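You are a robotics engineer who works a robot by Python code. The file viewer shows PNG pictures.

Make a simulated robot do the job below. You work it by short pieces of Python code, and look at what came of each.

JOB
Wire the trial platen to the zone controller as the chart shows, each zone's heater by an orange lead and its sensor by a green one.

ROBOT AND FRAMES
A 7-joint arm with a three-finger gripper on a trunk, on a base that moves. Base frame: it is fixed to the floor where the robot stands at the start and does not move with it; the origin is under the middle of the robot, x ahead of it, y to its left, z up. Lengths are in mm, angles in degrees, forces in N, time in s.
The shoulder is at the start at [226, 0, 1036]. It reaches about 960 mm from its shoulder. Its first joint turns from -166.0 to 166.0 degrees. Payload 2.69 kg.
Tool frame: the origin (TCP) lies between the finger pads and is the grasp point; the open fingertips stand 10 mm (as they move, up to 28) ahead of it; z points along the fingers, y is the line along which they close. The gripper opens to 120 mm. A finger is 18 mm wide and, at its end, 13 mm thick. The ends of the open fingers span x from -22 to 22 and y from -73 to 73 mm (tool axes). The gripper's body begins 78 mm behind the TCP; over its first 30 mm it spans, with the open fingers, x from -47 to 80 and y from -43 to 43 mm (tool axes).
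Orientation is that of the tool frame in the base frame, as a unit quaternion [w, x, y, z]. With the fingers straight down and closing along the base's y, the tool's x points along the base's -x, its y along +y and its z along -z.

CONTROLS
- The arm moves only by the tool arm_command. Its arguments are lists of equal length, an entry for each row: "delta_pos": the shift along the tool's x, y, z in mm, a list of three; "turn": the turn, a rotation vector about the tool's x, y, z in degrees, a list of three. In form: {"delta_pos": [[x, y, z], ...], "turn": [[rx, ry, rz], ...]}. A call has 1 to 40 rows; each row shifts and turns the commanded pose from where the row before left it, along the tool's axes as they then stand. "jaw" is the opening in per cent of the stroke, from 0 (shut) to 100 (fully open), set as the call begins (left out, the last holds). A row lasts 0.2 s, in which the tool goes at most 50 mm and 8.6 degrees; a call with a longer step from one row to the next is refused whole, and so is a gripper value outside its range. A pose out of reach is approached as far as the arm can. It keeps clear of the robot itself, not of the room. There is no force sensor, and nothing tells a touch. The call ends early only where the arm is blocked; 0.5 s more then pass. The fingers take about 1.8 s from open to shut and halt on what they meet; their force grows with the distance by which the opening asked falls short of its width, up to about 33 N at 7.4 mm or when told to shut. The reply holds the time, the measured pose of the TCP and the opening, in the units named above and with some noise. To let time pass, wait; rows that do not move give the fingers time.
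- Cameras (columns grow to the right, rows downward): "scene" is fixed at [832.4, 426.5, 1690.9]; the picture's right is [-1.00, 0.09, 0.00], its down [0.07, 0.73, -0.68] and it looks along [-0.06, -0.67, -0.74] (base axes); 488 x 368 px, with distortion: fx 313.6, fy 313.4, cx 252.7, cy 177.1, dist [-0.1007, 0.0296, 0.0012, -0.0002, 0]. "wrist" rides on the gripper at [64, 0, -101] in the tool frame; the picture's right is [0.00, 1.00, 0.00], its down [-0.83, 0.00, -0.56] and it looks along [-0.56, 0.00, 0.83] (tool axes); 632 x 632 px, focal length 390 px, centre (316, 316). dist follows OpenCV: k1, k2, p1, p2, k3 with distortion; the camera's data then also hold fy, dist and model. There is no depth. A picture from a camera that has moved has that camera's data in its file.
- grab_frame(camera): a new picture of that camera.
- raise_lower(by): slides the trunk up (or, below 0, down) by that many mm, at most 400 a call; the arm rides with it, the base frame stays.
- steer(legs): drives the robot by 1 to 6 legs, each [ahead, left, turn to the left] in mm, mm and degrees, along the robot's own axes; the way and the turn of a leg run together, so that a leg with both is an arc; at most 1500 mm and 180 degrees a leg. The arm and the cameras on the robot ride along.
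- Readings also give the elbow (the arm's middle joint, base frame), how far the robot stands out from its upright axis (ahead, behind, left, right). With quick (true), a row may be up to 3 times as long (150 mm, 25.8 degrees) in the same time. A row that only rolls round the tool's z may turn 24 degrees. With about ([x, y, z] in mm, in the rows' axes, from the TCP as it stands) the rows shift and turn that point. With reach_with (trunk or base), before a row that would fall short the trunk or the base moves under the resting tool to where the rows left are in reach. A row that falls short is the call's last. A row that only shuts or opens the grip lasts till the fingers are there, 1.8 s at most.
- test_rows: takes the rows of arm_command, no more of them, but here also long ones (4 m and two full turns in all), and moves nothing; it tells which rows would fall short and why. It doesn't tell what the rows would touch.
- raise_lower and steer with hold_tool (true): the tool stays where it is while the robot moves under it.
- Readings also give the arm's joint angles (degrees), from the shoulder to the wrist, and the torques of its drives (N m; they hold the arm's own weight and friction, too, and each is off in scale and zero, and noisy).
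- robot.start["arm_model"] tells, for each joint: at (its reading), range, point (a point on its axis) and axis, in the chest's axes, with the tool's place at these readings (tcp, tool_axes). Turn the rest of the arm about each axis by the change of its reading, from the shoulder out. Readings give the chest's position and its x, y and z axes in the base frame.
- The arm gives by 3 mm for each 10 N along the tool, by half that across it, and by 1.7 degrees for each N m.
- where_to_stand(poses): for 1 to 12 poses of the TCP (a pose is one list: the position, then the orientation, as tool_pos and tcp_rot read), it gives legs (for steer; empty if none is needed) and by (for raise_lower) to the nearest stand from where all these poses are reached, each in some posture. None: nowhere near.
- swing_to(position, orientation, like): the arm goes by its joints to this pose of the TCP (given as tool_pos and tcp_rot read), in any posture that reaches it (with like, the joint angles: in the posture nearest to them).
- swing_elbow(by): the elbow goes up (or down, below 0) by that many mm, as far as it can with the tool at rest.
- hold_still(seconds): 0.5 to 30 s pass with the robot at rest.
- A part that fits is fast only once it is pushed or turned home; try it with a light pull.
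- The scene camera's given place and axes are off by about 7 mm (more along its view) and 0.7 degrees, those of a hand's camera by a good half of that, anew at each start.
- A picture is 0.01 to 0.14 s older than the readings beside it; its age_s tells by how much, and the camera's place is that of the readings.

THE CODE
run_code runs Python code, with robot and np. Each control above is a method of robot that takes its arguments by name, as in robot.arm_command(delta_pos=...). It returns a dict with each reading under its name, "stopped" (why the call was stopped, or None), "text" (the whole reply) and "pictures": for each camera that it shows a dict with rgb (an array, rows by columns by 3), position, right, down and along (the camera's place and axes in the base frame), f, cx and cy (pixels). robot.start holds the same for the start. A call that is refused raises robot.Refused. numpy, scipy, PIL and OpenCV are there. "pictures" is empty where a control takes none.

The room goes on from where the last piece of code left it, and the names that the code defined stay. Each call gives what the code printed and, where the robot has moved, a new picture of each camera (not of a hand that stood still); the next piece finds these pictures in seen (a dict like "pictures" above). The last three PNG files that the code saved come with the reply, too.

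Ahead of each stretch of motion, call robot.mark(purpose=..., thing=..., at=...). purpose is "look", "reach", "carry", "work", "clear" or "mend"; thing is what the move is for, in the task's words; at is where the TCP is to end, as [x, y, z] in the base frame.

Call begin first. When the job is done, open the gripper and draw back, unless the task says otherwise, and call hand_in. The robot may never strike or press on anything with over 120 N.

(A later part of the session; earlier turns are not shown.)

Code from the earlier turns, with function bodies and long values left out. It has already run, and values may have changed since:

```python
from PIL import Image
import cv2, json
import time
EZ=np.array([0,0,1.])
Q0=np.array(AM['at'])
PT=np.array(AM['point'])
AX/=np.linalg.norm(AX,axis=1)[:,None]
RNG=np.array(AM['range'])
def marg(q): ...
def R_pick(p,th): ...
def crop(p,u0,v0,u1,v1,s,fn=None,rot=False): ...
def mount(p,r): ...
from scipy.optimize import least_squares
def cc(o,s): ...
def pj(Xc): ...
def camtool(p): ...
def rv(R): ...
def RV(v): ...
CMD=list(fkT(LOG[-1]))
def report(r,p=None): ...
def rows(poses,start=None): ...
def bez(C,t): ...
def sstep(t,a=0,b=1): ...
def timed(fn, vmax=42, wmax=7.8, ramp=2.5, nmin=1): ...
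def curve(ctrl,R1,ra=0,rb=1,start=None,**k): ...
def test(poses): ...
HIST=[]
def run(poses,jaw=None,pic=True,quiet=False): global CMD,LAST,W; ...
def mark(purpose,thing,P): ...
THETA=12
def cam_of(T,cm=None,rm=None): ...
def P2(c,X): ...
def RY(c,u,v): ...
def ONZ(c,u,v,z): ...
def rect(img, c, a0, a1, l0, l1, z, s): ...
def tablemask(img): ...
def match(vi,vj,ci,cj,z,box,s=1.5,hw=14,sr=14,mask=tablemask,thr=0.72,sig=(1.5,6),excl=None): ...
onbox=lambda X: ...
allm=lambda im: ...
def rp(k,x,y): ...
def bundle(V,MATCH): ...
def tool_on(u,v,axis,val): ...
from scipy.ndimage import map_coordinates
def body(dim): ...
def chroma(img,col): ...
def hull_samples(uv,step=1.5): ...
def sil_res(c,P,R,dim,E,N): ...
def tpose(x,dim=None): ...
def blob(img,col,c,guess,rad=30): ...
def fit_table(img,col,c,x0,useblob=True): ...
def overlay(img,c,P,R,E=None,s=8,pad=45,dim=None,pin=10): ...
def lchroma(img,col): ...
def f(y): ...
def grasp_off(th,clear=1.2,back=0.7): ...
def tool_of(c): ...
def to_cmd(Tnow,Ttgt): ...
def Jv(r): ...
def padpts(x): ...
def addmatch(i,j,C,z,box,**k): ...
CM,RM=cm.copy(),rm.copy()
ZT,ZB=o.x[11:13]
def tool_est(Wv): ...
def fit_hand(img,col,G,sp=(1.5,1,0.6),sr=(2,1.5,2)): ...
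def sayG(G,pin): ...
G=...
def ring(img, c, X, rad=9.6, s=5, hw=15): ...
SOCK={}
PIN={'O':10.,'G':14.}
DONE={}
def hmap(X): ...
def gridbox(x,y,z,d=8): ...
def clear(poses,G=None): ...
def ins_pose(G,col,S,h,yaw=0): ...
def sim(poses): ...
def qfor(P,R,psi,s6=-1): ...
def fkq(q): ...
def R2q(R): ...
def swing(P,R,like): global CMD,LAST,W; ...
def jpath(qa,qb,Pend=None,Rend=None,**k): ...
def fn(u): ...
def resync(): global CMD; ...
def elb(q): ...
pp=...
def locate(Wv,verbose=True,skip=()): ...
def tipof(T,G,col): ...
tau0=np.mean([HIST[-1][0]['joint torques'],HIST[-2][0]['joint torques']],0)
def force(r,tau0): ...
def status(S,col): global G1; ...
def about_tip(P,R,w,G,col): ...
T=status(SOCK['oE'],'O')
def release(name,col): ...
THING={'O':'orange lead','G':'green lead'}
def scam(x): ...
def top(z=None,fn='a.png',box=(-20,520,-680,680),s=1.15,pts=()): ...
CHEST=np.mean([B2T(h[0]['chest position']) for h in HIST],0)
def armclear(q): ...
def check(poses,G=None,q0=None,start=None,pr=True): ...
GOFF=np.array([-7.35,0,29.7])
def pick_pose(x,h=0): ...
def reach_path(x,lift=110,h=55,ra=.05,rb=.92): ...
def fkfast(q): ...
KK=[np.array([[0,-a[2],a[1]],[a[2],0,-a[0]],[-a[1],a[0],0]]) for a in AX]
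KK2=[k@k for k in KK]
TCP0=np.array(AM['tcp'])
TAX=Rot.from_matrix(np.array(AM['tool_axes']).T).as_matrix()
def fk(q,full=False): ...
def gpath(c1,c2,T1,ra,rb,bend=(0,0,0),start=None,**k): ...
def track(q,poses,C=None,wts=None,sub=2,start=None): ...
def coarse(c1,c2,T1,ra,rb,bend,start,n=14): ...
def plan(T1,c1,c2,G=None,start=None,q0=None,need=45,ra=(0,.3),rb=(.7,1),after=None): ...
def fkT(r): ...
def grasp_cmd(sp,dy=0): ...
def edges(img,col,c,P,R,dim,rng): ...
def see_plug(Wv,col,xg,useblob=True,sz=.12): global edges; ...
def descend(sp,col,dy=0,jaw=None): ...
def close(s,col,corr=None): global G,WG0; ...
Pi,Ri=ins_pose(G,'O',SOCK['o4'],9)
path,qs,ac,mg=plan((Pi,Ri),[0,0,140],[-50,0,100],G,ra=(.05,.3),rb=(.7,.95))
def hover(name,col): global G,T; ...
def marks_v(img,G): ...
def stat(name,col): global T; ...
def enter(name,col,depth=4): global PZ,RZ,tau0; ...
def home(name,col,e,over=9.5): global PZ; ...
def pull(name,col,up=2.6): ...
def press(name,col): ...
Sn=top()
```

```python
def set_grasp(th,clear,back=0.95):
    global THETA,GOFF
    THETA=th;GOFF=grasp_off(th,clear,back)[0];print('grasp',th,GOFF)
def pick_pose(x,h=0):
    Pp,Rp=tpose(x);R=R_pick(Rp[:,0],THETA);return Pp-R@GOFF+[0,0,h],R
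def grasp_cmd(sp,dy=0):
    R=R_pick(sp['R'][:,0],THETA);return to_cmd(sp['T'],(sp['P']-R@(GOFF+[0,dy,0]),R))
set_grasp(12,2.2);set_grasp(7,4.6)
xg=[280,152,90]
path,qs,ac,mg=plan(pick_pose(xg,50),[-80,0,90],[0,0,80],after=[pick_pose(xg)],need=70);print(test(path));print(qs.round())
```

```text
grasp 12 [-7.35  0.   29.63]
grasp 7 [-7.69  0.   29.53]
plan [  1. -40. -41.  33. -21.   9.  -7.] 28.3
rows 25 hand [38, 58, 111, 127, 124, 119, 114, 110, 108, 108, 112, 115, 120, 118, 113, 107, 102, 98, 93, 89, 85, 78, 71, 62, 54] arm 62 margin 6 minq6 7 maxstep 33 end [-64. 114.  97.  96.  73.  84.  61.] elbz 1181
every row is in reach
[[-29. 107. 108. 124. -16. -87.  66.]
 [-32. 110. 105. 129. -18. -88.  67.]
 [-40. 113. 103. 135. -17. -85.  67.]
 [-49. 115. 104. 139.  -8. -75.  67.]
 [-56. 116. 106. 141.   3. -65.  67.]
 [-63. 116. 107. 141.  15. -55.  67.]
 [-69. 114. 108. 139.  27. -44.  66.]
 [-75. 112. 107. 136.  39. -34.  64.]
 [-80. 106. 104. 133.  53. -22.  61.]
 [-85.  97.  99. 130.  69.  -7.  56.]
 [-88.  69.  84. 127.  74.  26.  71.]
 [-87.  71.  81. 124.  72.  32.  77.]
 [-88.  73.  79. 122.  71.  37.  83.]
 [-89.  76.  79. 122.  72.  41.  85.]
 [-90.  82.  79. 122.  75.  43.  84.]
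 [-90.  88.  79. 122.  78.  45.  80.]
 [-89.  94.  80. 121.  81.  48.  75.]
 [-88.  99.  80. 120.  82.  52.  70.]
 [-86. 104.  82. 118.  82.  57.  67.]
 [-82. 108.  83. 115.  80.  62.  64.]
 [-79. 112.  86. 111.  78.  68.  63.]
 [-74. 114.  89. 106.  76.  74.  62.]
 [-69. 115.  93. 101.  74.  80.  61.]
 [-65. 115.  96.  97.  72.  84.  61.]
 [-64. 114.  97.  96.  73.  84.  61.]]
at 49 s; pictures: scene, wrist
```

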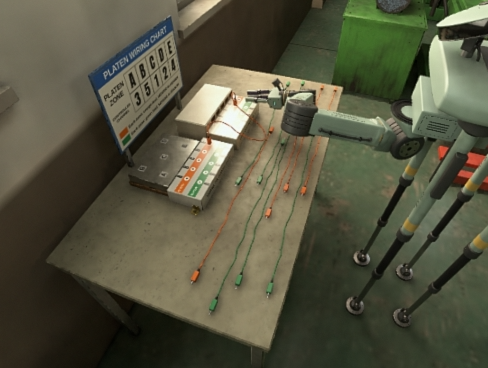

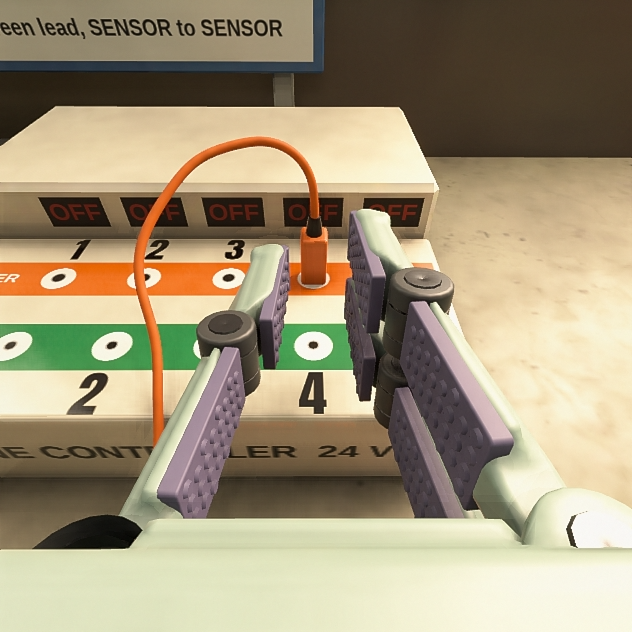

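```python
h=[x for x in HIST if x[0]['t']==14.2][0]
qs=track(h[0]['joint angles'],pp,start=h[1],sub=4)
print(np.c_[qs,[fk(q,True)[2][3]+CHEST for q in qs]].round())
print([x[0]['joint angles'] for x in HIST if x[0]['t']==19.7])
```

```text
[[ -68.   66.   73.  117.  152.   41.  -36.  -71.  266.  898.]
 [ -71.   79.   80.  117.  130.   26.  -24.  -75.  292.  972.]
 [ -72.  100.   93.  116.  104.    1.  -11.  -83.  297. 1099.]
 [ -69.  119.  105.  115.  108.  -25.  -26.  -80.  257. 1202.]
 [ -70.  119.  105.  114.  110.  -30.  -30.  -84.  258. 1204.]
 [ -72.  117.  103.  113.  107.  -30.  -30.  -91.  265. 1196.]
 [ -74.  115.  101.  113.  100.  -24.  -26.  -99.  275. 1185.]
 [ -76.  113.   99.  112.   87.  -13.  -15. -110.  284. 1173.]
 [ -76.  123.  106.  111.   65.  -13.   -3. -117.  259. 1225.]]
[[-63.2, 54.7, 63.3, 117.2, 148.3, 47.3, -20.8]]
at 49 s; pictures: none, as the robot has not moved
```

```python
hG=[x for x in HIST if x[0]['t']==25.8][0];PiE,RiE=hG[1]
sv=CMD;CMD=list(h[1]);qn=np.array(h[0]['joint angles']);qb=qfor(PiE+[0,0,45],RiE,75);f0=jpath(qn,qb,PiE+[0,0,45],RiE)
def fn(u):
    P,R=f0(min(1,u/.9) if u<.8 else (.8/.9+(1-.8/.9)*(1-(1-(u-.8)/.2)**2)));return P-np.array([0,0,45])*sstep(u,.72,1.0),R
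pp=timed(fn,wmax=8.2,ramp=2.2);CMD=sv
qs=track(qn,pp,start=h[1],sub=4)
print(np.c_[qs,[fk(q,True)[2][3]+CHEST for q in qs],[p[0] for p in pp]].round())
```

```text
[[ -67.  110.   87.   78.   81.   98.   78.  -63.  267. 1164.  295.  267.  985.]
 [ -67.  108.   86.   80.   80.   95.   77.  -61.  271. 1153.  309.  245.  976.]
 [ -67.  105.   83.   82.   79.   90.   77.  -59.  276. 1136.  327.  210.  966.]
 [ -67.  102.   81.   84.   77.   86.   76.  -57.  280. 1117.  343.  174.  961.]
 [ -67.   99.   78.   86.   76.   81.   74.  -54.  283. 1098.  357.  137.  959.]
 [ -67.   95.   76.   89.   75.   76.   73.  -52.  285. 1078.  368.  101.  962.]
 [ -66.   92.   74.   91.   74.   71.   71.  -50.  285. 1058.  378.   68.  969.]
 [ -66.   89.   73.   93.   74.   65.   68.  -48.  285. 1039.  387.   37.  979.]
 [ -66.   86.   71.   96.   74.   59.   64.  -47.  284. 1020.  394.   11.  992.]
 [ -66.   83.   71.   98.   76.   53.   60.  -46.  282. 1003.  401.   -9. 1006.]
 [ -66.   81.   71.  100.   78.   46.   54.  -47.  281.  990.  408.  -24. 1020.]
 [ -66.   79.   71.  103.   82.   39.   46.  -50.  281.  981.  414.  -33. 1033.]
 [ -67.   79.   73.  105.   89.   32.   35.  -54.  282.  977.  420.  -35. 1043.]
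 [ -67.   78.   74.  108.  102.   27.   18.  -57.  284.  972.  426.  -32. 1049.]
 [ -67.   73.   72.  110.  119.   29.    1.  -56.  276.  943.  430.  -24. 1050.]
 [ -65.   66.   68.  113.  132.   36.  -10.  -55.  260.  905.  432.  -12. 1046.]
 [ -64.   60.   66.  115.  143.   42.  -19.  -55.  243.  872.  431.    3. 1033.]
 [ -64.   55.   65.  118.  152.   48.  -25.  -61.  227.  842.  427.   20. 1010.]
 [ -64.   49.   66.  120.  160.   54.  -30.  -72.  210.  813.  419.   37.  976.]
 [ -65.   46.   67.  121.  164.   58.  -32.  -82.  199.  796.  412.   47.  950.]
 [ -65.   45.   67.  121.  166.   58.  -32.  -85.  195.  791.  410.   50.  942.]]
at 49 s; pictures: none, as the robot has not moved
```

```python
def bexp(v):
    a=np.linalg.norm(v,axis=-1)[...,None,None]+1e-12;K=np.zeros(v.shape[:-1]+(3,3))
    K[...,0,1]=-v[...,2];K[...,0,2]=v[...,1];K[...,1,0]=v[...,2];K[...,1,2]=-v[...,0];K[...,2,0]=-v[...,1];K[...,2,1]=v[...,0]
    return np.eye(3)+np.sin(a)/a*K+(1-np.cos(a))/a**2*(K@K)
def bfk(q):
    n=len(q);R=np.tile(np.eye(3),(n,1,1));t=np.zeros((n,3));ps=[];ax=[]
    for i in range(7):
        ps.append(R@PT[i]+t);ax.append(R@AX[i]);a=np.radians(q[:,i]-Q0[i])[:,None,None];Ri=np.eye(3)+np.sin(a)*KK[i]+(1-np.cos(a))*KK2[i]
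        t=t+(R@(PT[i]-Ri@PT[i])[...,None])[...,0];R=R@Ri
    return R@TCP0+t,R@TAX,np.stack(ps,1),np.stack(ax,1)
def btrack(q,Ps,Rs):
    out=[];El=[];Wr=[]
    for k in range(Ps.shape[1]):
        p,R,ps,ax=bfk(q);J=np.concatenate([np.cross(ax,p[:,None]-ps)/300,ax],2).transpose(0,2,1);M=Rs[:,k]@R.transpose(0,2,1)
        e=np.concatenate([(Ps[:,k]-CHEST-p)/300,.5*np.stack([M[:,2,1]-M[:,1,2],M[:,0,2]-M[:,2,0],M[:,1,0]-M[:,0,1]],1)],1)
        Jt=J.transpose(0,2,1);q=q+np.degrees((Jt@np.linalg.solve(J@Jt+1e-4*np.eye(6),e[...,None]))[...,0]);out.append(q);El.append(ps[:,3]+CHEST);Wr.append(ps[:,5]+CHEST)
    return np.stack(out,1),np.stack(El,1),np.stack(Wr,1)
HANDC=np.vstack([gridbox((-22,22),(-22,22),(-15,28),50),gridbox((-23,23),(-33,33),(-78,-25),70),gridbox((-47,80),(-43,43),(-135,-78),70),gridbox((-50,50),(-50,50),(-285,-170),120)])
def hm2(X):
    a,l=X[...,0],X[...,1];h=np.full(a.shape,ZT);d=np.maximum(np.maximum(347-a,l-312),-300-l)
    h=np.maximum(h,ZB-1.5*np.clip(d,0,None));h=np.maximum(h,ZB+40-1.5*np.clip(np.maximum(np.maximum(474-a,l+10),-300-l),0,None))
    return np.where(a>640,1300,h)
def bpath(X,start,T1,c1,c2,us):
    P0,R0=start;P1,R1=T1;w=np.radians(rv(R0.T@R1));n=len(X);u=us[None,:,None]
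    C1=P0+c1*(1+.3*np.tanh(X[:,0:1]));C3=P1+c2*(1+.3*np.tanh(X[:,1:2]));C2=(P0+c1+P1+c2)/2+X[:,2:5]*60
    P=(1-u)**4*P0+4*u*(1-u)**3*C1[:,None]+6*u**2*(1-u)**2*C2[:,None]+4*u**3*(1-u)*C3[:,None]+u**4*P1
    ra=(.08+.08*np.tanh(X[:,5]))[:,None];rb=(.9+.07*np.tanh(X[:,6]))[:,None];s=np.clip((us[None]-ra)/(rb-ra),0,1);s=(s*s*(3-2*s))[...,None]
    b=np.radians(X[:,None,7:10]*40*3*s*(1-s)**2+X[:,None,10:13]*40*3*s*s*(1-s))
    return P,bexp(b)@R0@bexp(w*s)
def plan2(T1,c1,c2,s6,G=None,start=None,q0=None,need=60,after=None,x0=None,gens=28,pop=160,extra=None,seed=0,sig=1.2):
    start=start or tuple(CMD);q0=np.array(LAST['joint angles'] if q0 is None else q0,float);c1=np.array(c1,float);c2=np.array(c2,float);N=44;us=np.arange(N+1)/N
    pts=HANDC if G is None else np.vstack([HANDC,G[0]+G[1][:,0]*29]);rng=np.random.default_rng(seed)
    def cost(X):
        P,R=bpath(X,start,T1,c1,c2,us);n=len(X)
        dP=np.linalg.norm(np.diff(P,axis=1),axis=2);dR=np.degrees(np.arccos(np.clip(((R[:,1:]*R[:,:-1]).sum((2,3))-1)/2,-1,1)));dt=np.maximum(dP/42,dR/8.2)+1e-3
        Pa=np.concatenate([P[:,1:]]+[np.tile(T1[0]+(after-T1[0])*f,(n,1,1)) for f in(.5,1,1)],1) if after is not None else P[:,1:]
        Ra=np.concatenate([R[:,1:]]+[R[:,-1:]]*3,1) if after is not None else R[:,1:]
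        q,E,Wr=btrack(np.tile(q0,(n,1)),Pa,Ra);mg=np.minimum(q-RNG[:,0],RNG[:,1]-q).min(2);mg0=min(marg(q0),12)
        step=(abs(np.diff(q[:,:N],axis=1)).max(2)/np.maximum(dt[:,1:],.3)).max(1)
        A=np.stack([E,(E+Wr)/2,(E+3*Wr)/4],2);ac=(np.hypot(np.clip(-A[...,0],0,None),np.clip(A[...,2]-ZT-14,0,None))-68).min((1,2))
        H=P[:,1::2,None]+np.einsum('nkij,pj->nkpi',R[:,1::2],pts);cl=(H[...,2]-hm2(H)).min(2)
        d=np.minimum(np.linalg.norm(P[:,1::2]-start[0],axis=2),np.linalg.norm(P[:,1::2]-T1[0],axis=2));short=np.clip(np.minimum(need,d*.65)-cl,0,None).max(1)
        c=dt.sum(1)+dP.sum(1)/110+.5*np.clip(mg0-mg.min(1),0,None)+1.5*np.clip(4-mg.min(1),0,None)+.12*np.clip(60-ac,0,None)+.25*short+.4*np.clip(step-14,0,None)
        c+=np.where(q[:,-1,5]*s6>0,0,40)+.1*np.clip(22-mg[:,-1],0,None)+.12*np.clip(88-q[:,-1,1],0,None)+.05*(X**2).sum(1)
        if extra: c+=extra(P,R,q)
        return c
    mu=np.zeros(13) if x0 is None else np.array(x0,float);Cv=np.eye(13)*sig**2;best=(1e9,mu)
    for g in range(gens):
        X=rng.multivariate_normal(mu,Cv,pop);X[0]=best[1];c=np.nan_to_num(cost(X),nan=1e6);o=np.argsort(c)[:pop//7]
        if c[o[0]]<best[0]: best=(c[o[0]],X[o[0]].copy())
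        w=np.log(len(o)+.5)-np.log(np.arange(1,len(o)+1));w/=w.sum();D=X[o]-mu;mu=w@X[o];Cv=.55*Cv+.45*(D.T*w)@D+1e-4*np.eye(13)
    x=best[1];Pf,Rf=bpath(x[None],start,T1,c1,c2,np.linspace(0,1,2001))
    p=timed(lambda u:(Pf[0,int(round(u*2000))],Rf[0,int(round(u*2000))]),wmax=8.2,ramp=2.2)
    print('cost %.1f'%best[0],x.round(1));qs,ac,mg=check(p,G,q0,start)
    # robustness to the elbow's start
    pp_,R_,ps,ax=fkfast(q0);nv=np.linalg.svd(np.vstack([np.cross(ax,pp_-ps).T/300,ax.T]))[2][-1];rob=[]
    for sg in(-1,1):
        q2=track(q0+sg*6*nv,p,start=start,sub=3);rob.append((int(q2[-1,5]*s6>0),int(min(marg(q) for q in q2)),int(min(armclear(q) for q in q2))))
    print('robust',rob);return dict(path=p,qs=qs,x=x,ok=qs[-1,5]*s6>0 and mg>2 and ac>35 and all(r[0] and r[2]>25 for r in rob))
t0=time.time();pl=plan2(pick_pose(xg,50),[-70,0,70],[0,0,70],+1,after=pick_pose(xg)[0],need=75);print(time.time()-t0)
def showp(pl): print(np.c_[pl['qs'],[p[0] for p in pl['path']],[np.degrees([np.arctan2(p[1][1,2],p[1][0,2]),np.arcsin(p[1][2,2])]) for p in pl['path']]].round().astype(int))
showp(pl)
Gn=(GOFF.copy(),grasp_off(7)[1]);st=pick_pose(xg);q1=track(pl['qs'][-1],[st],start=pl['path'][-1])[-1]
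Ti=ins_pose(Gn,'G',SOCK['gE'],9);pl2=plan2(Ti,[0,0,100],[-20,-15,70],-1,Gn,st,q1,after=Ti[0]-[0,0,25],need=50);showp(pl2)
```

```text
cost 29.0 [-0.9 -0.6  0.5 -0.9  0.1 -0.9  1.5 -2.1 -1.3 -1.1 -1.   0.3  0.6]
rows 23 hand [38, 50, 57, 63, 68, 71, 73, 102, 118, 129, 125, 120, 116, 112, 108, 105, 102, 98, 95, 90, 81, 63, 54] arm 54 margin 8 minq6 1 maxstep 17 end [-64. 115.  98.  96.  72.  84.  61.] elbz 1184
robust [(1, 12, 54), (1, 3, 54)]
6.009015083312988
[[ -29  107  108  125  -16  -87   66  351 -223  944    0  -11]
 [ -33  108  107  129  -12  -84   64  339 -217  956   -4   -9]
 [ -40  107  107  133   -3  -77   60  331 -207  964  -11   -6]
 [ -47  106  108  134    7  -69   55  326 -196  969  -17   -2]
 [ -53  103  109  135   20  -60   50  321 -182  973  -24    2]
 [ -61  100  109  134   35  -48   43  317 -162  977  -31    5]
 [ -70   97  108  131   50  -32   33  311 -131  979  -39    6]
 [ -77   95  103  129   61  -16   25  307 -100  979  -43    1]
 [ -82   91   96  127   68    1   20  304  -77  978  -46   -6]
 [ -83   88   90  124   67   16   23  302  -57  977  -48  -14]
 [ -83   90   86  122   64   26   26  300  -39  975  -49  -21]
 [ -83   93   84  118   61   35   28  298  -22  973  -51  -29]
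 [ -81   97   83  115   59   43   31  296   -6  970  -52  -36]
 [ -80  100   83  111   58   51   34  295   10  967  -54  -44]
 [ -78  103   83  108   57   58   37  293   26  964  -56  -51]
 [ -75  106   84  104   57   64   40  291   41  961  -58  -58]
 [ -73  109   86  101   58   70   43  290   57  957  -60  -66]
 [ -70  111   87   98   59   75   47  288   73  952  -61  -73]
 [ -68  113   90   96   61   79   51  286   89  946  -62  -80]
 [ -66  115   92   95   64   83   55  284  106  939  -53  -86]
 [ -65  116   95   95   68   85   59  282  124  929   80  -87]
 [ -64  115   97   96   71   84   61  280  139  913   90  -83]
 [ -64  115   98   96   72   84   61  280  141  904   90  -83]]
cost 23.0 [-0.  -0.6  0.5 -0.8 -0.6 -2.4  2.6 -2.2 -0.   1.3 -0.6 -1.3 -1. ]
rows 21 hand [9, 22, 31, 37, 42, 46, 49, 53, 56, 60, 65, 57, 51, 36, 31, 40, 42, 38, 30, 17, 9] arm 46 margin 12 minq6 5 maxstep 22 end [-70. 111. 116. 130.  13. -57.  56.] elbz 1149
robust [(1, 9, 45), (1, 11, 46)]
[[-64 112 101  97  75  80  60 280 140 863  89 -84]
 [-66 112  98  96  71  80  59 282 138 879  68 -88]
 [-68 110  96  95  68  79  58 284 134 890 -60 -85]
 [-71 108  93  95  64  77  56 286 130 898 -65 -79]
 [-73 106  91  95  62  74  53 288 127 905 -64 -72]
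 [-76 104  90  96  59  71  51 291 123 910 -62 -66]
 [-79 101  88  98  58  67  48 293 118 915 -59 -59]
 [-81  99  87 100  56  62  45 296 114 920 -56 -53]
 [-84  96  86 102  56  57  42 299 109 924 -53 -46]
 [-87  93  86 106  56  51  39 302 104 929 -49 -40]
 [-89  90  86 109  57  43  36 306  98 933 -45 -33]
 [-91  87  88 113  59  35  33 309  92 937 -41 -26]
 [-93  85  89 116  63  26  31 314  84 941 -37 -19]
 [-94  82  92 119  66  16  30 319  77 945 -34 -12]
 [-94  81  96 121  71   5  29 325  68 950 -31  -5]
 [-90  89 104 123  70 -15  29 334  56 954 -27   2]
 [-83 100 111 126  49 -33  42 343  48 956 -19   2]
 [-79 107 113 129  32 -43  49 348  46 954 -12  -1]
 [-74 111 114 131  19 -52  54 352  46 949  -5  -5]
 [-70 112 115 131  12 -57  56 357  48 937   0  -7]
 [-70 111 116 130  13 -57  56 359  50 928   0  -7]]
at 49 s; pictures: none, as the robot has not moved
```

```python
def go(pl,purpose,col,at,jaw=None):
    tt=test(pl['path'])
    if not(pl['ok'] and tt.startswith('every')): print('NOT RUN',pl['ok'],tt);return False
    mark(purpose,THING[col],at);r=run(pl['path'],jaw=jaw);dq=np.array(r['joint angles'])-pl['qs'][-1];print('  dq',dq.round())
    return r['stopped'] is None and abs(dq).max()<40
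def look_plug(col,xg):
    sp=see_plug(W,col,xg);Image.fromarray(overlay(W['rgb'],sp['c'],sp['P'],sp['R'],sp['E'],s=5,pad=90,pin=PIN[col])).save('a.png');return sp
if go(pl,'reach','G',pick_pose(xg)[0]): sp=look_plug('G',xg)
XL_reach=pl['x'];XL_carry=pl2['x']
```

```text
t 54.2 stop None w 21.1 cmd [280.   140.77 903.9 ] q [-65.0, 110.1, 93.2, 96.2, 76.6, 88.5, 60.0] chestz 1036.5
   pos [-0.9   0.38  1.  ] [ 0.12  0.06 -0.12] | fk [-0.5   0.19  0.98] [ 0.26  0.01 -0.18] | cam [-0.92  0.83  0.82] [ 0.35 -0.05  0.23]
  dq [-1. -5. -5.  0.  5.  5. -1.]
  plug at [280.71 151.18  85.47] free dz [-3.6, -1.9] n 110 rms [0.24, 0.67] in tool [ 0.05 -1.35 80.37] yaw -4.5
at 54 s; pictures: scene, wrist, a.png
```

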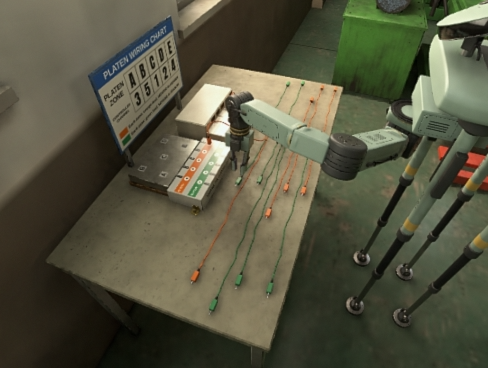

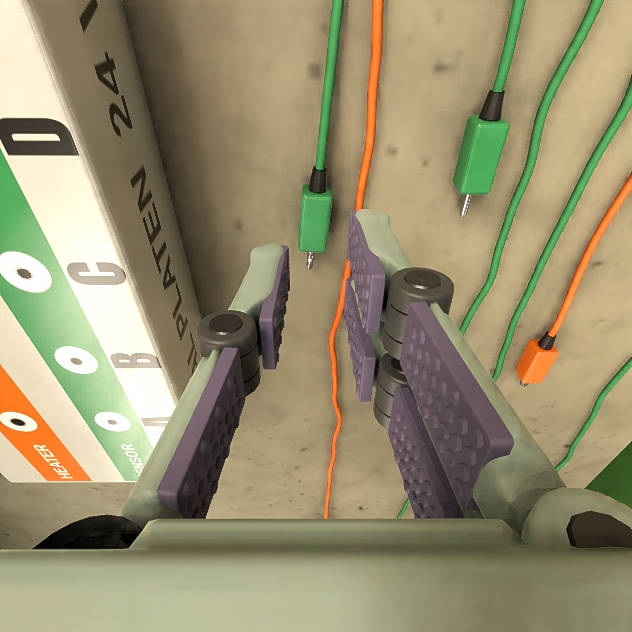

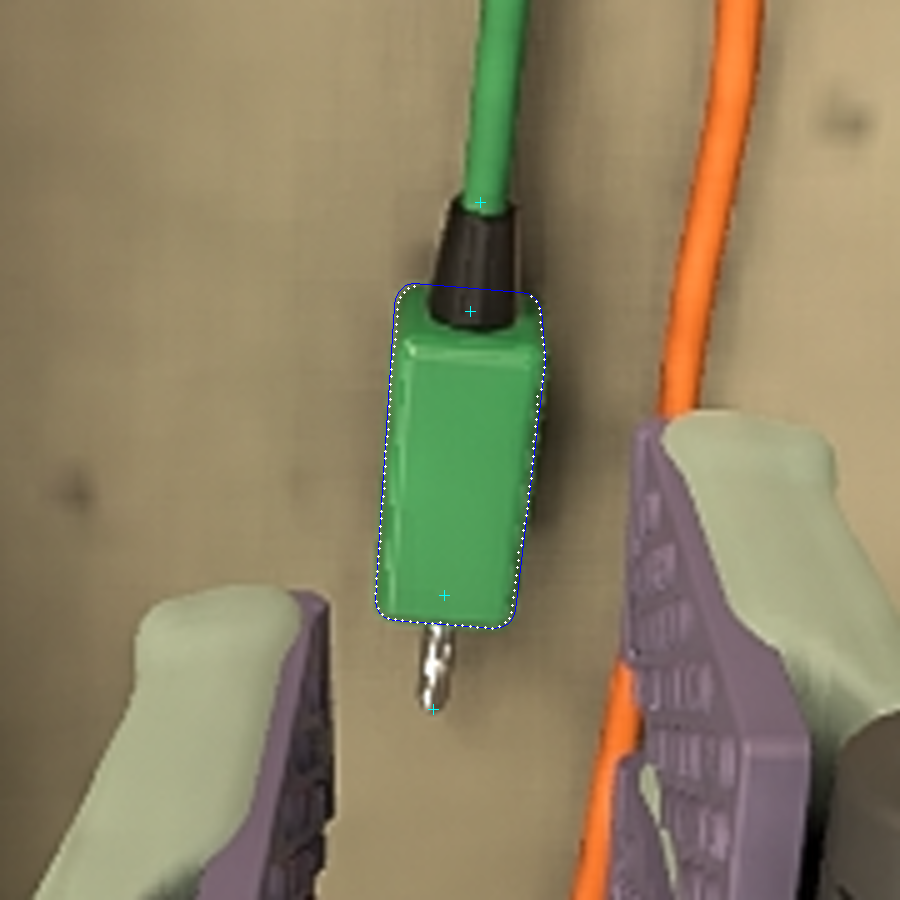

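```python
def descend(sp,col,dy=0,jaw=None):
    Pc,Rc=grasp_cmd(sp,dy);mark('reach',THING[col],Pc)
    run(curve([Pc+[0,0,22],Pc],Rc,0,.6,vmax=22,ramp=1.8),jaw=jaw)
    s=see_plug(W,col,sp['x'],False,.2);print('  off',s['G'][0]-GOFF,LAST['joint torques'],LAST['trunk travel left (down, up)'])
    Image.fromarray(overlay(W['rgb'],s['c'],s['P'],s['R'],s['E'],s=5,pad=80,pin=PIN[col])).save('a.png');return s
s2=descend(sp,'G')
```

```text
t 55.4 stop None w 21.1 cmd [280.46 139.65 852.53] q [-65.0, 106.1, 96.7, 98.3, 80.9, 84.3, 62.3] chestz 1036.5
   pos [ 0.23 -0.08  1.17] [0.03 0.   0.02] | fk [-0.7   0.09  1.1 ] [-0.08 -0.08  0.15] | cam [-1.8   0.09  2.58] [-0.02 -0.08  0.3 ]
  plug at [280.75 151.96  84.95] free dz [-1.5, 0.1] n 132 rms [0.18, 0.5] in tool [-8.75 -0.06 30.73] yaw -0.7
  off [-1.06 -0.06  1.21] [-0.06, 16.01, -10.46, -1.6, 0.23, 0.14, -0.04] [-613.0, 0.0]
at 55 s; pictures: scene, wrist, a.png
```

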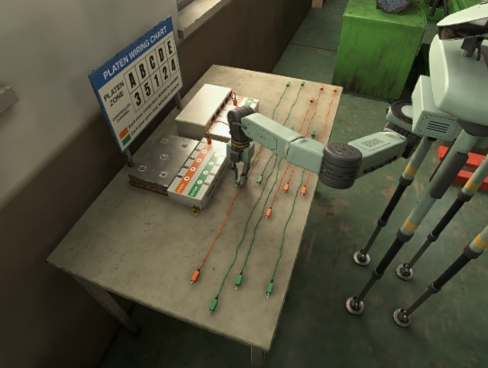

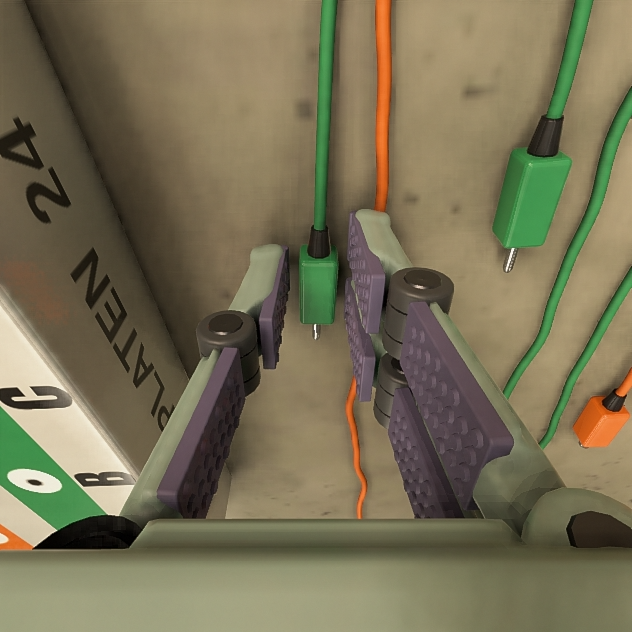

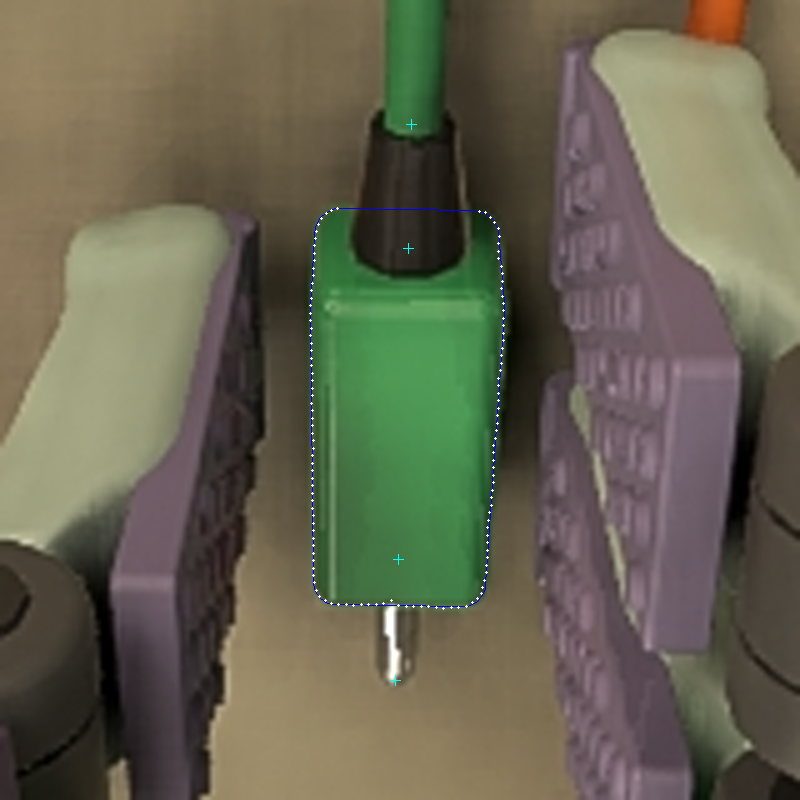

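```python
close(s2,'G',[-1.2,0,1.0])
def plan_carry(name,col,s6,x0=None,c1=(0,0,100),c2=(-20,-15,70),h=9,**k):
    Ti=ins_pose(G,col,SOCK[name],h);Ti=(Ti[0]+INSB,Ti[1])
    pl=plan2(Ti,c1,c2,s6,G,after=Ti[0]-[0,0,h+PIN[col]+8],x0=x0,sig=.7 if x0 is not None else 1.2,**{'need':50,**k});pl['T']=Ti;return pl
INSB=np.array([1.0,-1.3,0])
pl=plan_carry('gE','G',-1,XL_carry);showp(pl)
```

```text
plug at [281.06 152.58  84.94] free dz [-2.1, -0.3] n 133 rms [0.2, 0.54] in tool [-8.36 -0.1  30.75] yaw -0.7
  width 13.9 dx [-0.52 -0.12  0.69 -0.06 -0.28 -0.15] sd 0.25
  plug [-7.92 -0.12 30.01] pitch 6.37 yaw -0.15 roll 0.06 tip [-36.74  -0.2   33.23]
  plug [-7.87 -0.14 30.07] pitch 5.23 yaw -0.22 roll 0.26 tip [-36.75  -0.26  32.72]
  back 1.2
cost 25.3 [ 0.8 -1.2  1.1 -0.1  0.7 -2.   1.9 -3.  -0.1  1.8 -0.7 -1.3 -1. ]
rows 23 hand [6, 23, 35, 43, 50, 56, 61, 66, 71, 76, 72, 74, 68, 62, 62, 60, 67, 68, 59, 47, 34, 17, 9] arm 53 margin 11 minq6 5 maxstep 26 end [-69. 111. 117. 130.  14. -58.  54.] elbz 1153
robust [(1, 14, 53), (0, -7, -50)]
[[-65 106  96  98  80  85  63 281 141 861  85 -84]
 [-67 106  93  96  77  85  63 283 140 880  60 -88]
 [-69 105  90  95  73  84  61 285 138 894 -58 -85]
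 [-71 103  88  93  69  83  60 288 136 904 -66 -79]
 [-73 101  86  93  66  81  58 290 134 913 -67 -72]
 [-75  99  84  93  63  79  55 293 132 920 -65 -66]
 [-77  96  82  93  61  76  53 296 130 927 -63 -59]
 [-79  94  81  94  59  72  50 298 128 933 -61 -53]
 [-81  91  80  96  58  68  47 301 125 939 -58 -47]
 [-83  88  79  98  57  64  43 304 122 945 -55 -41]
 [-86  85  79 101  57  58  40 308 120 950 -52 -34]
 [-88  82  79 104  57  52  37 311 116 956 -48 -28]
 [-90  79  80 107  58  46  33 315 112 961 -45 -22]
 [-92  76  81 110  60  38  30 320 108 967 -40 -16]
 [-93  74  83 114  63  28  26 325 102 972 -36 -10]
 [-94  73  86 117  68  18  23 331  94 977 -32  -4]
 [-93  74  91 119  74   5  20 339  84 981 -28   3]
 [-89  92 104 121  67 -21  24 347  69 980 -25   6]
 [-83 101 110 125  49 -33  38 352  57 972 -19   4]
 [-78 108 113 128  33 -43  46 354  51 963 -12   0]
 [-73 112 114 131  20 -52  51 355  48 952  -5  -4]
 [-69 113 116 131  13 -58  54 358  47 937   0  -6]
 [-69 111 117 130  14 -58  54 360  49 928   0  -6]]
at 57 s; pictures: scene, wrist, a.png
```

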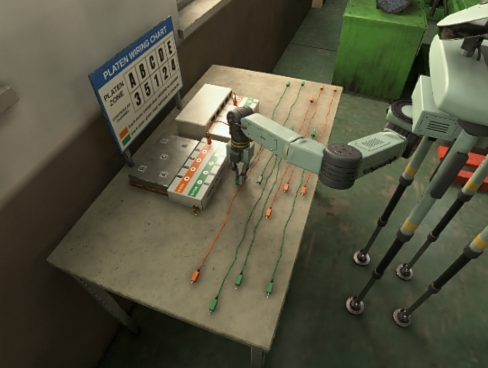

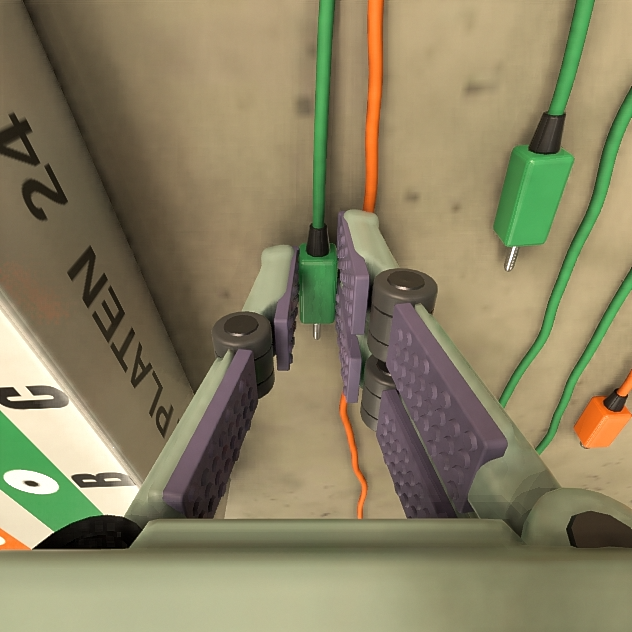

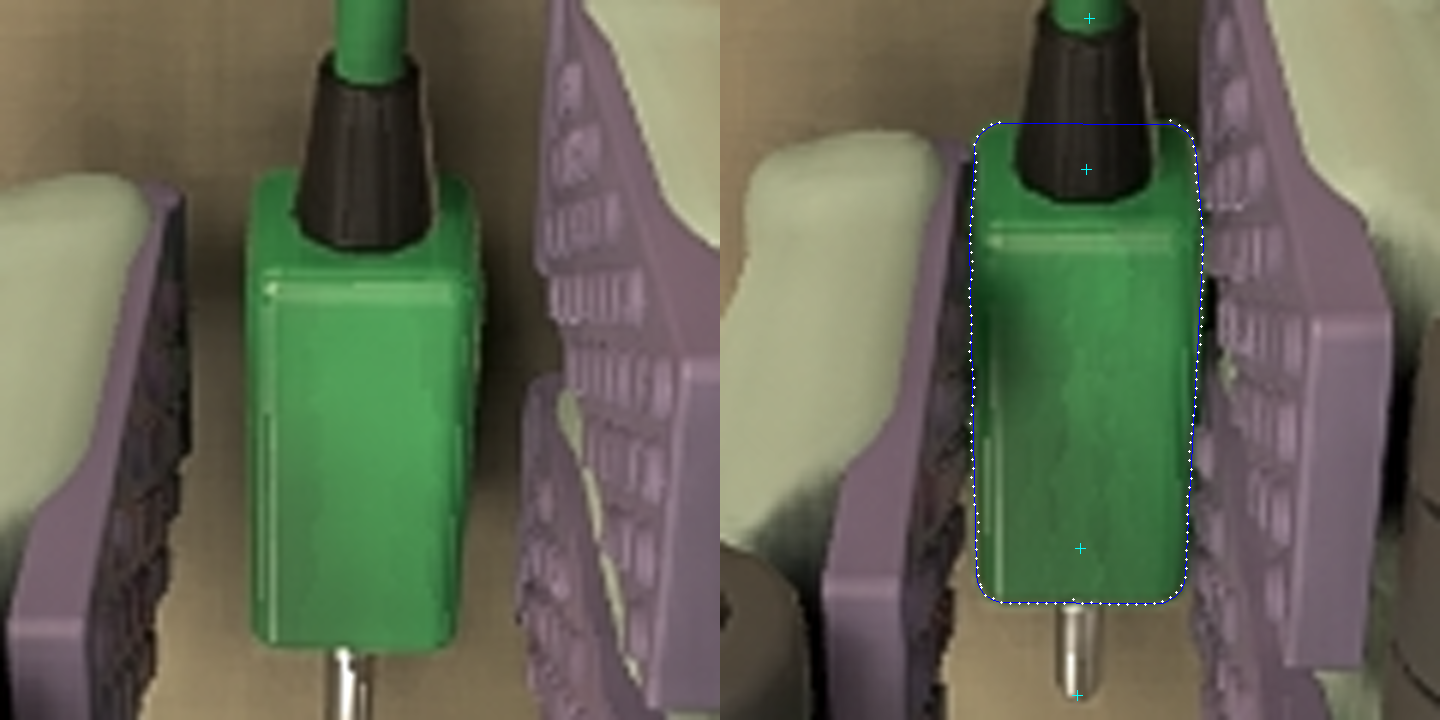

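```python
def plan2(T1,c1,c2,s6,G=None,start=None,q0=None,need=60,after=None,x0=None,gens=30,pop=140,extra=None,seed=0,sig=1.2):
    start=start or tuple(CMD);q0=np.array(LAST['joint angles'] if q0 is None else q0,float);c1=np.array(c1,float);c2=np.array(c2,float);N=44;us=np.arange(N+1)/N
    pts=HANDC if G is None else np.vstack([HANDC,G[0]+G[1][:,0]*29]);rng=np.random.default_rng(seed)
    pp_,R_,ps,ax=fkfast(q0);nv=np.linalg.svd(np.vstack([np.cross(ax,pp_-ps).T/300,ax.T]))[2][-1];nv=nv*np.sign(nv[1])
    cross=q0[5]*s6<0;offs=(0,-18,10) if cross else (0,)
    def cost(X):
        P,R=bpath(X,start,T1,c1,c2,us);n=len(X)
        dP=np.linalg.norm(np.diff(P,axis=1),axis=2);dR=np.degrees(np.arccos(np.clip(((R[:,1:]*R[:,:-1]).sum((2,3))-1)/2,-1,1)));dt=np.maximum(dP/42,dR/8.2)+1e-3
        Pa=np.concatenate([P[:,1:]]+[np.tile(T1[0]+(after-T1[0])*f,(n,1,1)) for f in(.5,1,1)],1) if after is not None else P[:,1:]
        Ra=np.concatenate([R[:,1:]]+[R[:,-1:]]*3,1) if after is not None else R[:,1:]
        H=P[:,1::2,None]+np.einsum('nkij,pj->nkpi',R[:,1::2],pts);cl=(H[...,2]-hm2(H)).min(2)
        d=np.minimum(np.linalg.norm(P[:,1::2]-start[0],axis=2),np.linalg.norm(P[:,1::2]-T1[0],axis=2));short=np.clip(np.minimum(need,d*.65)-cl,0,None).max(1)
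        c=dt.sum(1)+dP.sum(1)/110+.25*short+.05*(X**2).sum(1)
        for of in offs:
            q,E,Wr=btrack(np.tile(q0+of*nv,(n,1)),Pa,Ra);mg=np.minimum(q-RNG[:,0],RNG[:,1]-q).min(2);mg0=min(marg(q0),12)
            step=(abs(np.diff(q[:,:N],axis=1)).max(2)/np.maximum(dt[:,1:],.3)).max(1)
            A=np.stack([E,(E+Wr)/2,(E+3*Wr)/4],2);ac=(np.hypot(np.clip(-A[...,0],0,None),np.clip(A[...,2]-ZT-14,0,None))-68).min((1,2))
            c+=np.where(q[:,-1,5]*s6>0,0,30)+.3*np.clip(35-ac,0,None)
            if of==0:
                c+=.5*np.clip(mg0-mg.min(1),0,None)+1.5*np.clip(4-mg.min(1),0,None)+.12*np.clip(55-ac,0,None)+.4*np.clip(step-14,0,None)+.1*np.clip(22-mg[:,-1],0,None)+.12*np.clip(88-q[:,-1,1],0,None)
                if extra: c+=extra(P,R,q)
            else: c+=.15*np.clip(step-22,0,None)
        return c
    mu=np.zeros(13) if x0 is None else np.array(x0,float);Cv=np.eye(13)*sig**2;best=(1e9,mu)
    for g in range(gens):
        X=rng.multivariate_normal(mu,Cv,pop);X[0]=best[1];c=np.nan_to_num(cost(X),nan=1e6);o=np.argsort(c)[:pop//7]
        if c[o[0]]<best[0]: best=(c[o[0]],X[o[0]].copy())
        w=np.log(len(o)+.5)-np.log(np.arange(1,len(o)+1));w/=w.sum();D=X[o]-mu;mu=w@X[o];Cv=.55*Cv+.45*(D.T*w)@D+1e-4*np.eye(13)
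    x=best[1];Pf,Rf=bpath(x[None],start,T1,c1,c2,np.linspace(0,1,2001))
    p=timed(lambda u:(Pf[0,int(round(u*2000))],Rf[0,int(round(u*2000))]),wmax=8.2,ramp=2.2)
    print('cost %.1f'%best[0],x.round(1));qs,ac,mg=check(p,G,q0,start);rob=[]
    for of in(-15,-8,8):
        q2=track(q0+of*nv,p,start=start,sub=3);rob.append((int(q2[-1,5]*s6>0),int(min(marg(q) for q in q2)),int(min(armclear(q) for q in q2))))
    print('robust',rob,'nv',nv);return dict(path=p,qs=qs,x=x,ok=qs[-1,5]*s6>0 and mg>2 and ac>30 and all(r[0] and r[2]>15 for r in rob))
t0=time.time();pl=plan_carry('gE','G',-1,XL_carry);showp(pl);print(time.time()-t0)
```

```text
cost 30.1 [ 0.6 -0.4 -0.7 -0.2  2.2 -1.8  1.6 -2.8  1.8  0.  -2.3 -1.  -0.4]
rows 28 hand [6, 26, 42, 53, 64, 73, 81, 90, 99, 109, 118, 128, 133, 131, 127, 120, 111, 106, 103, 103, 105, 96, 82, 70, 57, 39, 17, 9] arm 53 margin 13 minq6 1 maxstep 14 end [-70. 109. 115. 130.  14. -57.  57.] elbz 1141
robust [(1, 3, 38), (1, 8, 51), (1, 13, 53)] nv [ 0.06  0.52  0.48  0.   -0.47 -0.52  0.08]
[[ -65  106   96   98   80   85   63  281  141  861   86  -84]
 [ -65  106   93   94   75   88   66  280  139  883  125  -88]
 [ -66  105   91   89   68   91   69  280  137  902 -124  -83]
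 [ -65  103   89   84   63   94   70  280  134  916 -115  -76]
 [ -65  101   87   79   57   96   71  280  132  927 -111  -68]
 [ -65   99   86   75   52   99   70  280  129  938 -108  -60]
 [ -65   97   84   72   47  100   69  280  126  947 -105  -53]
 [ -65   95   83   69   43  101   67  281  123  957 -103  -46]
 [ -66   93   82   68   38  101   64  281  120  965 -100  -39]
 [ -67   90   81   68   34  100   61  282  117  973  -97  -32]
 [ -68   88   80   69   30   97   57  282  113  981  -94  -25]
 [ -71   85   79   72   26   93   53  284  109  989  -90  -19]
 [ -74   82   78   76   24   87   50  285  105  996  -85  -13]
 [ -77   80   78   81   22   80   46  287  100 1003  -80   -7]
 [ -80   77   78   87   21   71   44  289   95 1008  -74   -3]
 [ -84   74   79   94   21   61   41  292   89 1013  -67    1]
 [ -88   72   80  101   22   51   39  295   84 1017  -60    3]
 [ -91   71   82  108   24   39   38  300   78 1018  -52    5]
 [ -93   72   84  114   27   27   37  305   72 1018  -44    5]
 [ -95   75   88  120   30   14   36  310   66 1015  -37    5]
 [ -95   80   92  124   33    1   35  316   61 1010  -30    4]
 [ -93   88   96  128   32  -13   36  322   57 1003  -24    2]
 [ -90   96  100  130   29  -25   39  328   53  995  -18    0]
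 [ -85  103  104  132   24  -36   43  334   50  986  -13   -2]
 [ -80  108  107  133   19  -45   48  341   48  974   -8   -4]
 [ -75  111  111  133   14  -53   54  349   46  958   -3   -5]
 [ -71  111  114  131   13  -57   57  357   47  937    0   -6]
 [ -70  109  115  130   14  -57   57  360   49  928    0   -6]]
13.244123220443726
at 57 s; pictures: none, as the robot has not moved
```

```python
XL_carry=pl['x']
def hover(name,col):
    global T
    T,ob=locate(W);e=tipof(T,G,col)-SOCK[name];print('  tip-socket',e,'axis',T[1]@G[1][:,0],'slip px',marks_v(W['rgb'],G)-marks_v(WG0['rgb'],G))
    b=crop(W,248,215,388,385,5);c=cam_of(T)
    for an in np.radians(np.arange(0,360,20)):
        u,v=P2(c,SOCK[name]+9*np.array([np.cos(an),np.sin(an),0]))[0];cv2.circle(b,(int((u-248+.5)*5),int((v-215+.5)*5)),2,(0,0,255),-1)
    Image.fromarray(np.hstack([crop(WG0,248,215,388,385,5),b])).save('a.png');return e
if go(pl,'carry','G',pl['T'][0]): e=hover('gE','G')
```

```text
t 63.0 stop None w 13.9 cmd [359.9   48.78 927.89] q [-71.5, 106.5, 113.3, 129.9, 13.3, -56.9, 60.2] chestz 1036.5
   pos [-0.49  0.06  0.51] [ 0.11 -0.08 -0.02] | fk [-0.02  0.94  0.69] [ 0.11 -0.09  0.17] | cam [-1.11  0.37  2.32] [-0.27 -0.02  0.16]
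  dq [-1. -3. -2.  0. -1.  1.  4.]
  locate [-2.05  0.45 -0.34  0.09  0.02 -0.  ] [('o1', 58, 9.17), ('oB', 84, 9.13), ('oC', 88, 9.14), ('oD', 84, 9.14), ('gC', 90, 9.12), ('gD', 48, 8.99), ('gE', 86, 9.11)] res [ 0.03  0.13 -0.07 -0.06 -0.02  0.05  0.05  0.01 -0.04 -0.02  0.24 -0.02 -0.06  0.03]
  tip-socket [-1.31 -0.03  9.62] axis [ 0.  0. -1.] slip px [-0.61 -0.85]
at 63 s; pictures: scene, wrist, a.png
```

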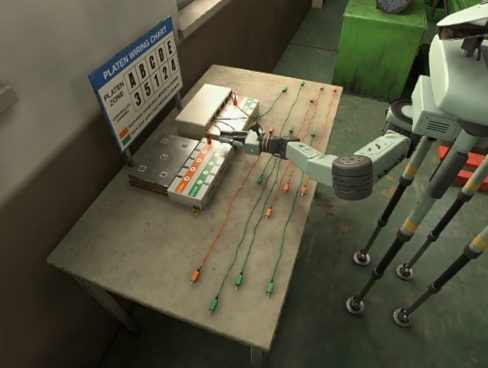

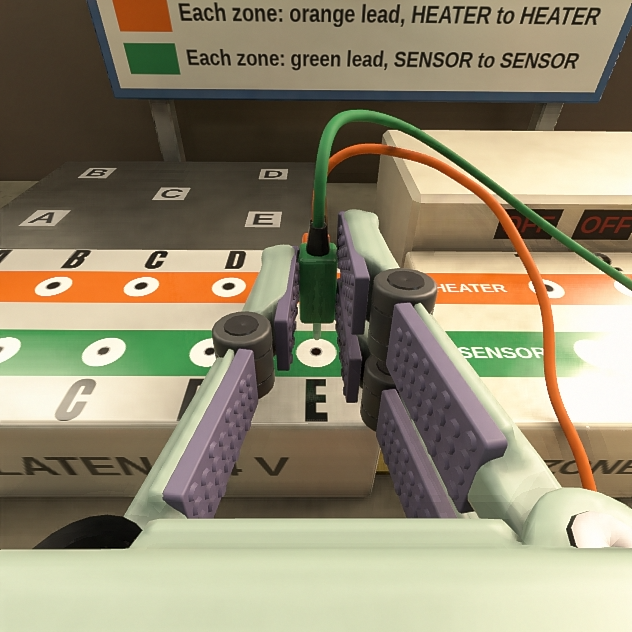

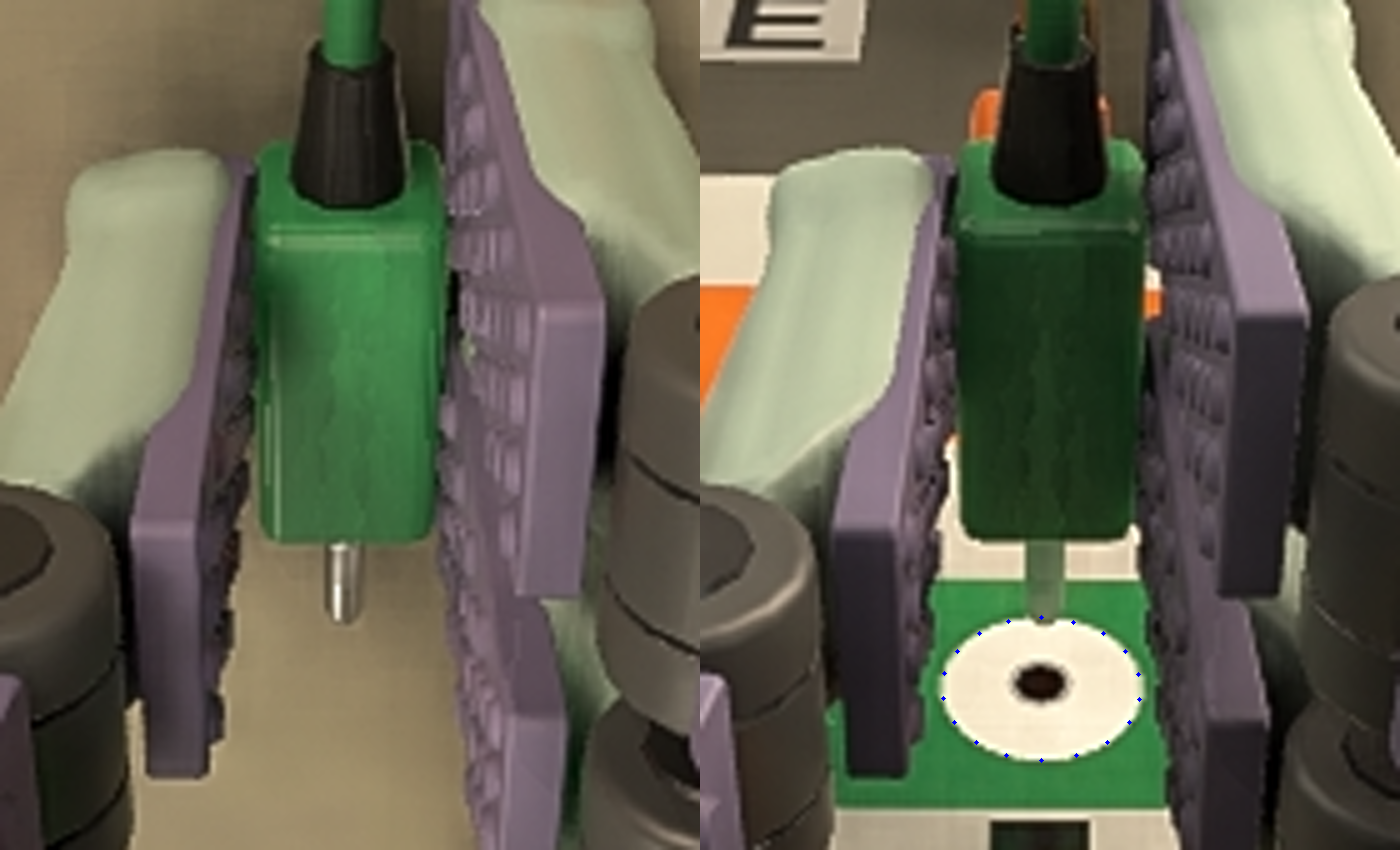

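```python
ok=press('gE','G')
```

```text
tip-socket [ 0.93  0.09 -2.61] rings 7 F [4.56 0.47 1.91] slip px [-0.8 -0.8] axis [ 0.01  0.   -1.  ]
  tip-socket [  1.13   0.18 -14.87] rings 6 F [ 0.96  1.34 15.86] slip px [-0.8  -0.41] axis [ 0.  0. -1.]
  tip-socket [  2.88  -0.86 -12.85] rings 0 F [ 4.81  0.31 -2.75] slip px [-0.46 -0.26] axis [ 0. -0. -1.]
CHECK
at 66 s; pictures: scene, wrist, a.png
```

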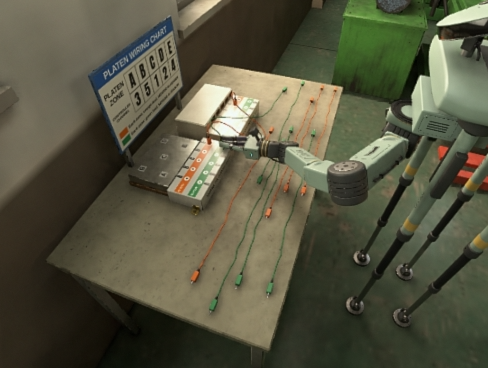

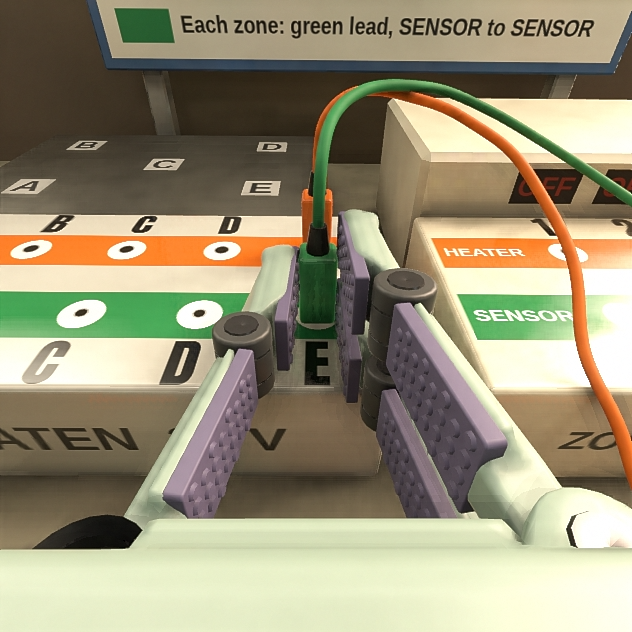

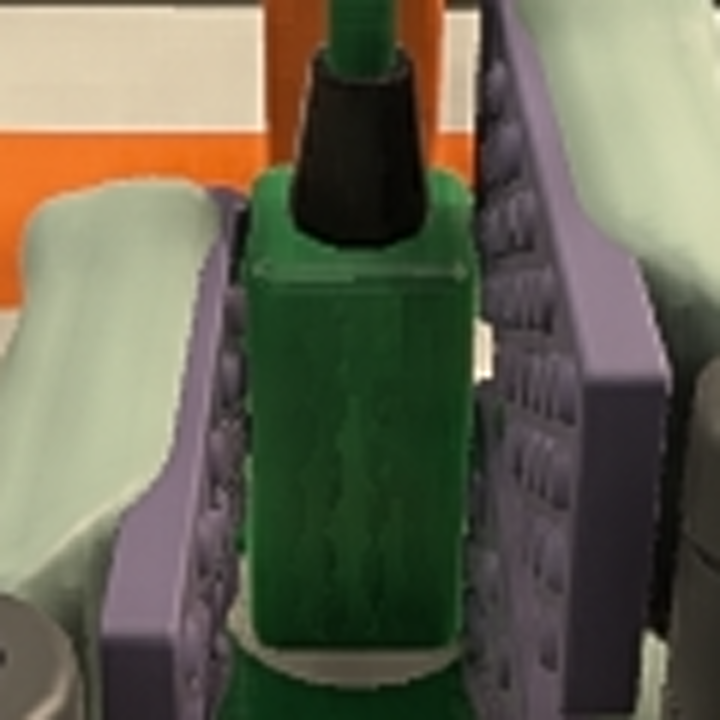

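```python
LOCB=np.array([-2.2,1.0,-0.9])
def locate(Wv,verbose=True,skip=()):
    T0=tool_est(Wv);T0=(T0[0]+LOCB,T0[1]);best=None
    for d in([0,0,0],[1.5,0,1.5],[-1.5,0,-1.5],[0,2,0],[0,-2,0]):
        T=(T0[0]+d,T0[1])
        for it in range(2):
            c=cam_of(T);ob=[]
            for n,S in SOCK.items():
                if n in DONE or n in skip: continue
                u,v=P2(c,S)[0]
                if (S-c[0])@c[1][:,2]<50 or not(0<u<632 and 5<v<515): continue
                k=ring(Wv['rgb'],c,S,rad=9.12)
                if k and k[2]>=44 and abs(k[1]-9.12)<.3 and np.linalg.norm(k[0]-S)<(3.8 if it==0 else 1.2): ob.append((n,P2(c,k[0])[0],k[2],k[1]))
            Tx=lambda x:(T0[0]+x[:3],RV(x[3:])@T0[1])
            f=lambda x:np.concatenate([x[:3]/.8,x[3:]/.1]+[(P2(cam_of(Tx(x)),SOCK[n])[0]-uv)/(.25 if g>75 else .5) for n,uv,g,r in ob])
            o=least_squares(f,np.zeros(6),loss='soft_l1',f_scale=2);T=Tx(o.x)
        if best is None or len(ob)>len(best[1]): best=(T,ob,o)
        if len(ob)>=2: break
    T,ob,o=best
    if verbose: print('  locate',o.x,[(n,int(g)) for n,uv,g,r in ob],'maxres',abs(o.fun[6:]*.25).max().round(2) if ob else None)
    return T,ob
for hh in HIST[-2:]:
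    T,ob=locate(hh[2]);print(tipof(T,G,'G')-SOCK['gE'])
Image.fromarray(np.hstack([crop(hh[2],278,290,358,350,9) for hh in HIST[-2:]])).save('a.png')
```

```text
locate [-0.25  0.05  0.82  0.    0.09  0.03] [('o1', 64), ('oB', 84), ('oC', 84), ('oD', 85), ('gC', 88), ('gD', 89)] maxres 0.2
[  1.13   0.2  -14.89]
  locate [ 0.28 -0.11 -0.89  0.1   0.02  0.02] [('o1', 63), ('oB', 82), ('oC', 85), ('oD', 83), ('gC', 90), ('gD', 88)] maxres 0.11
[  0.94   0.11 -14.65]
at 66 s; pictures: a.png
```

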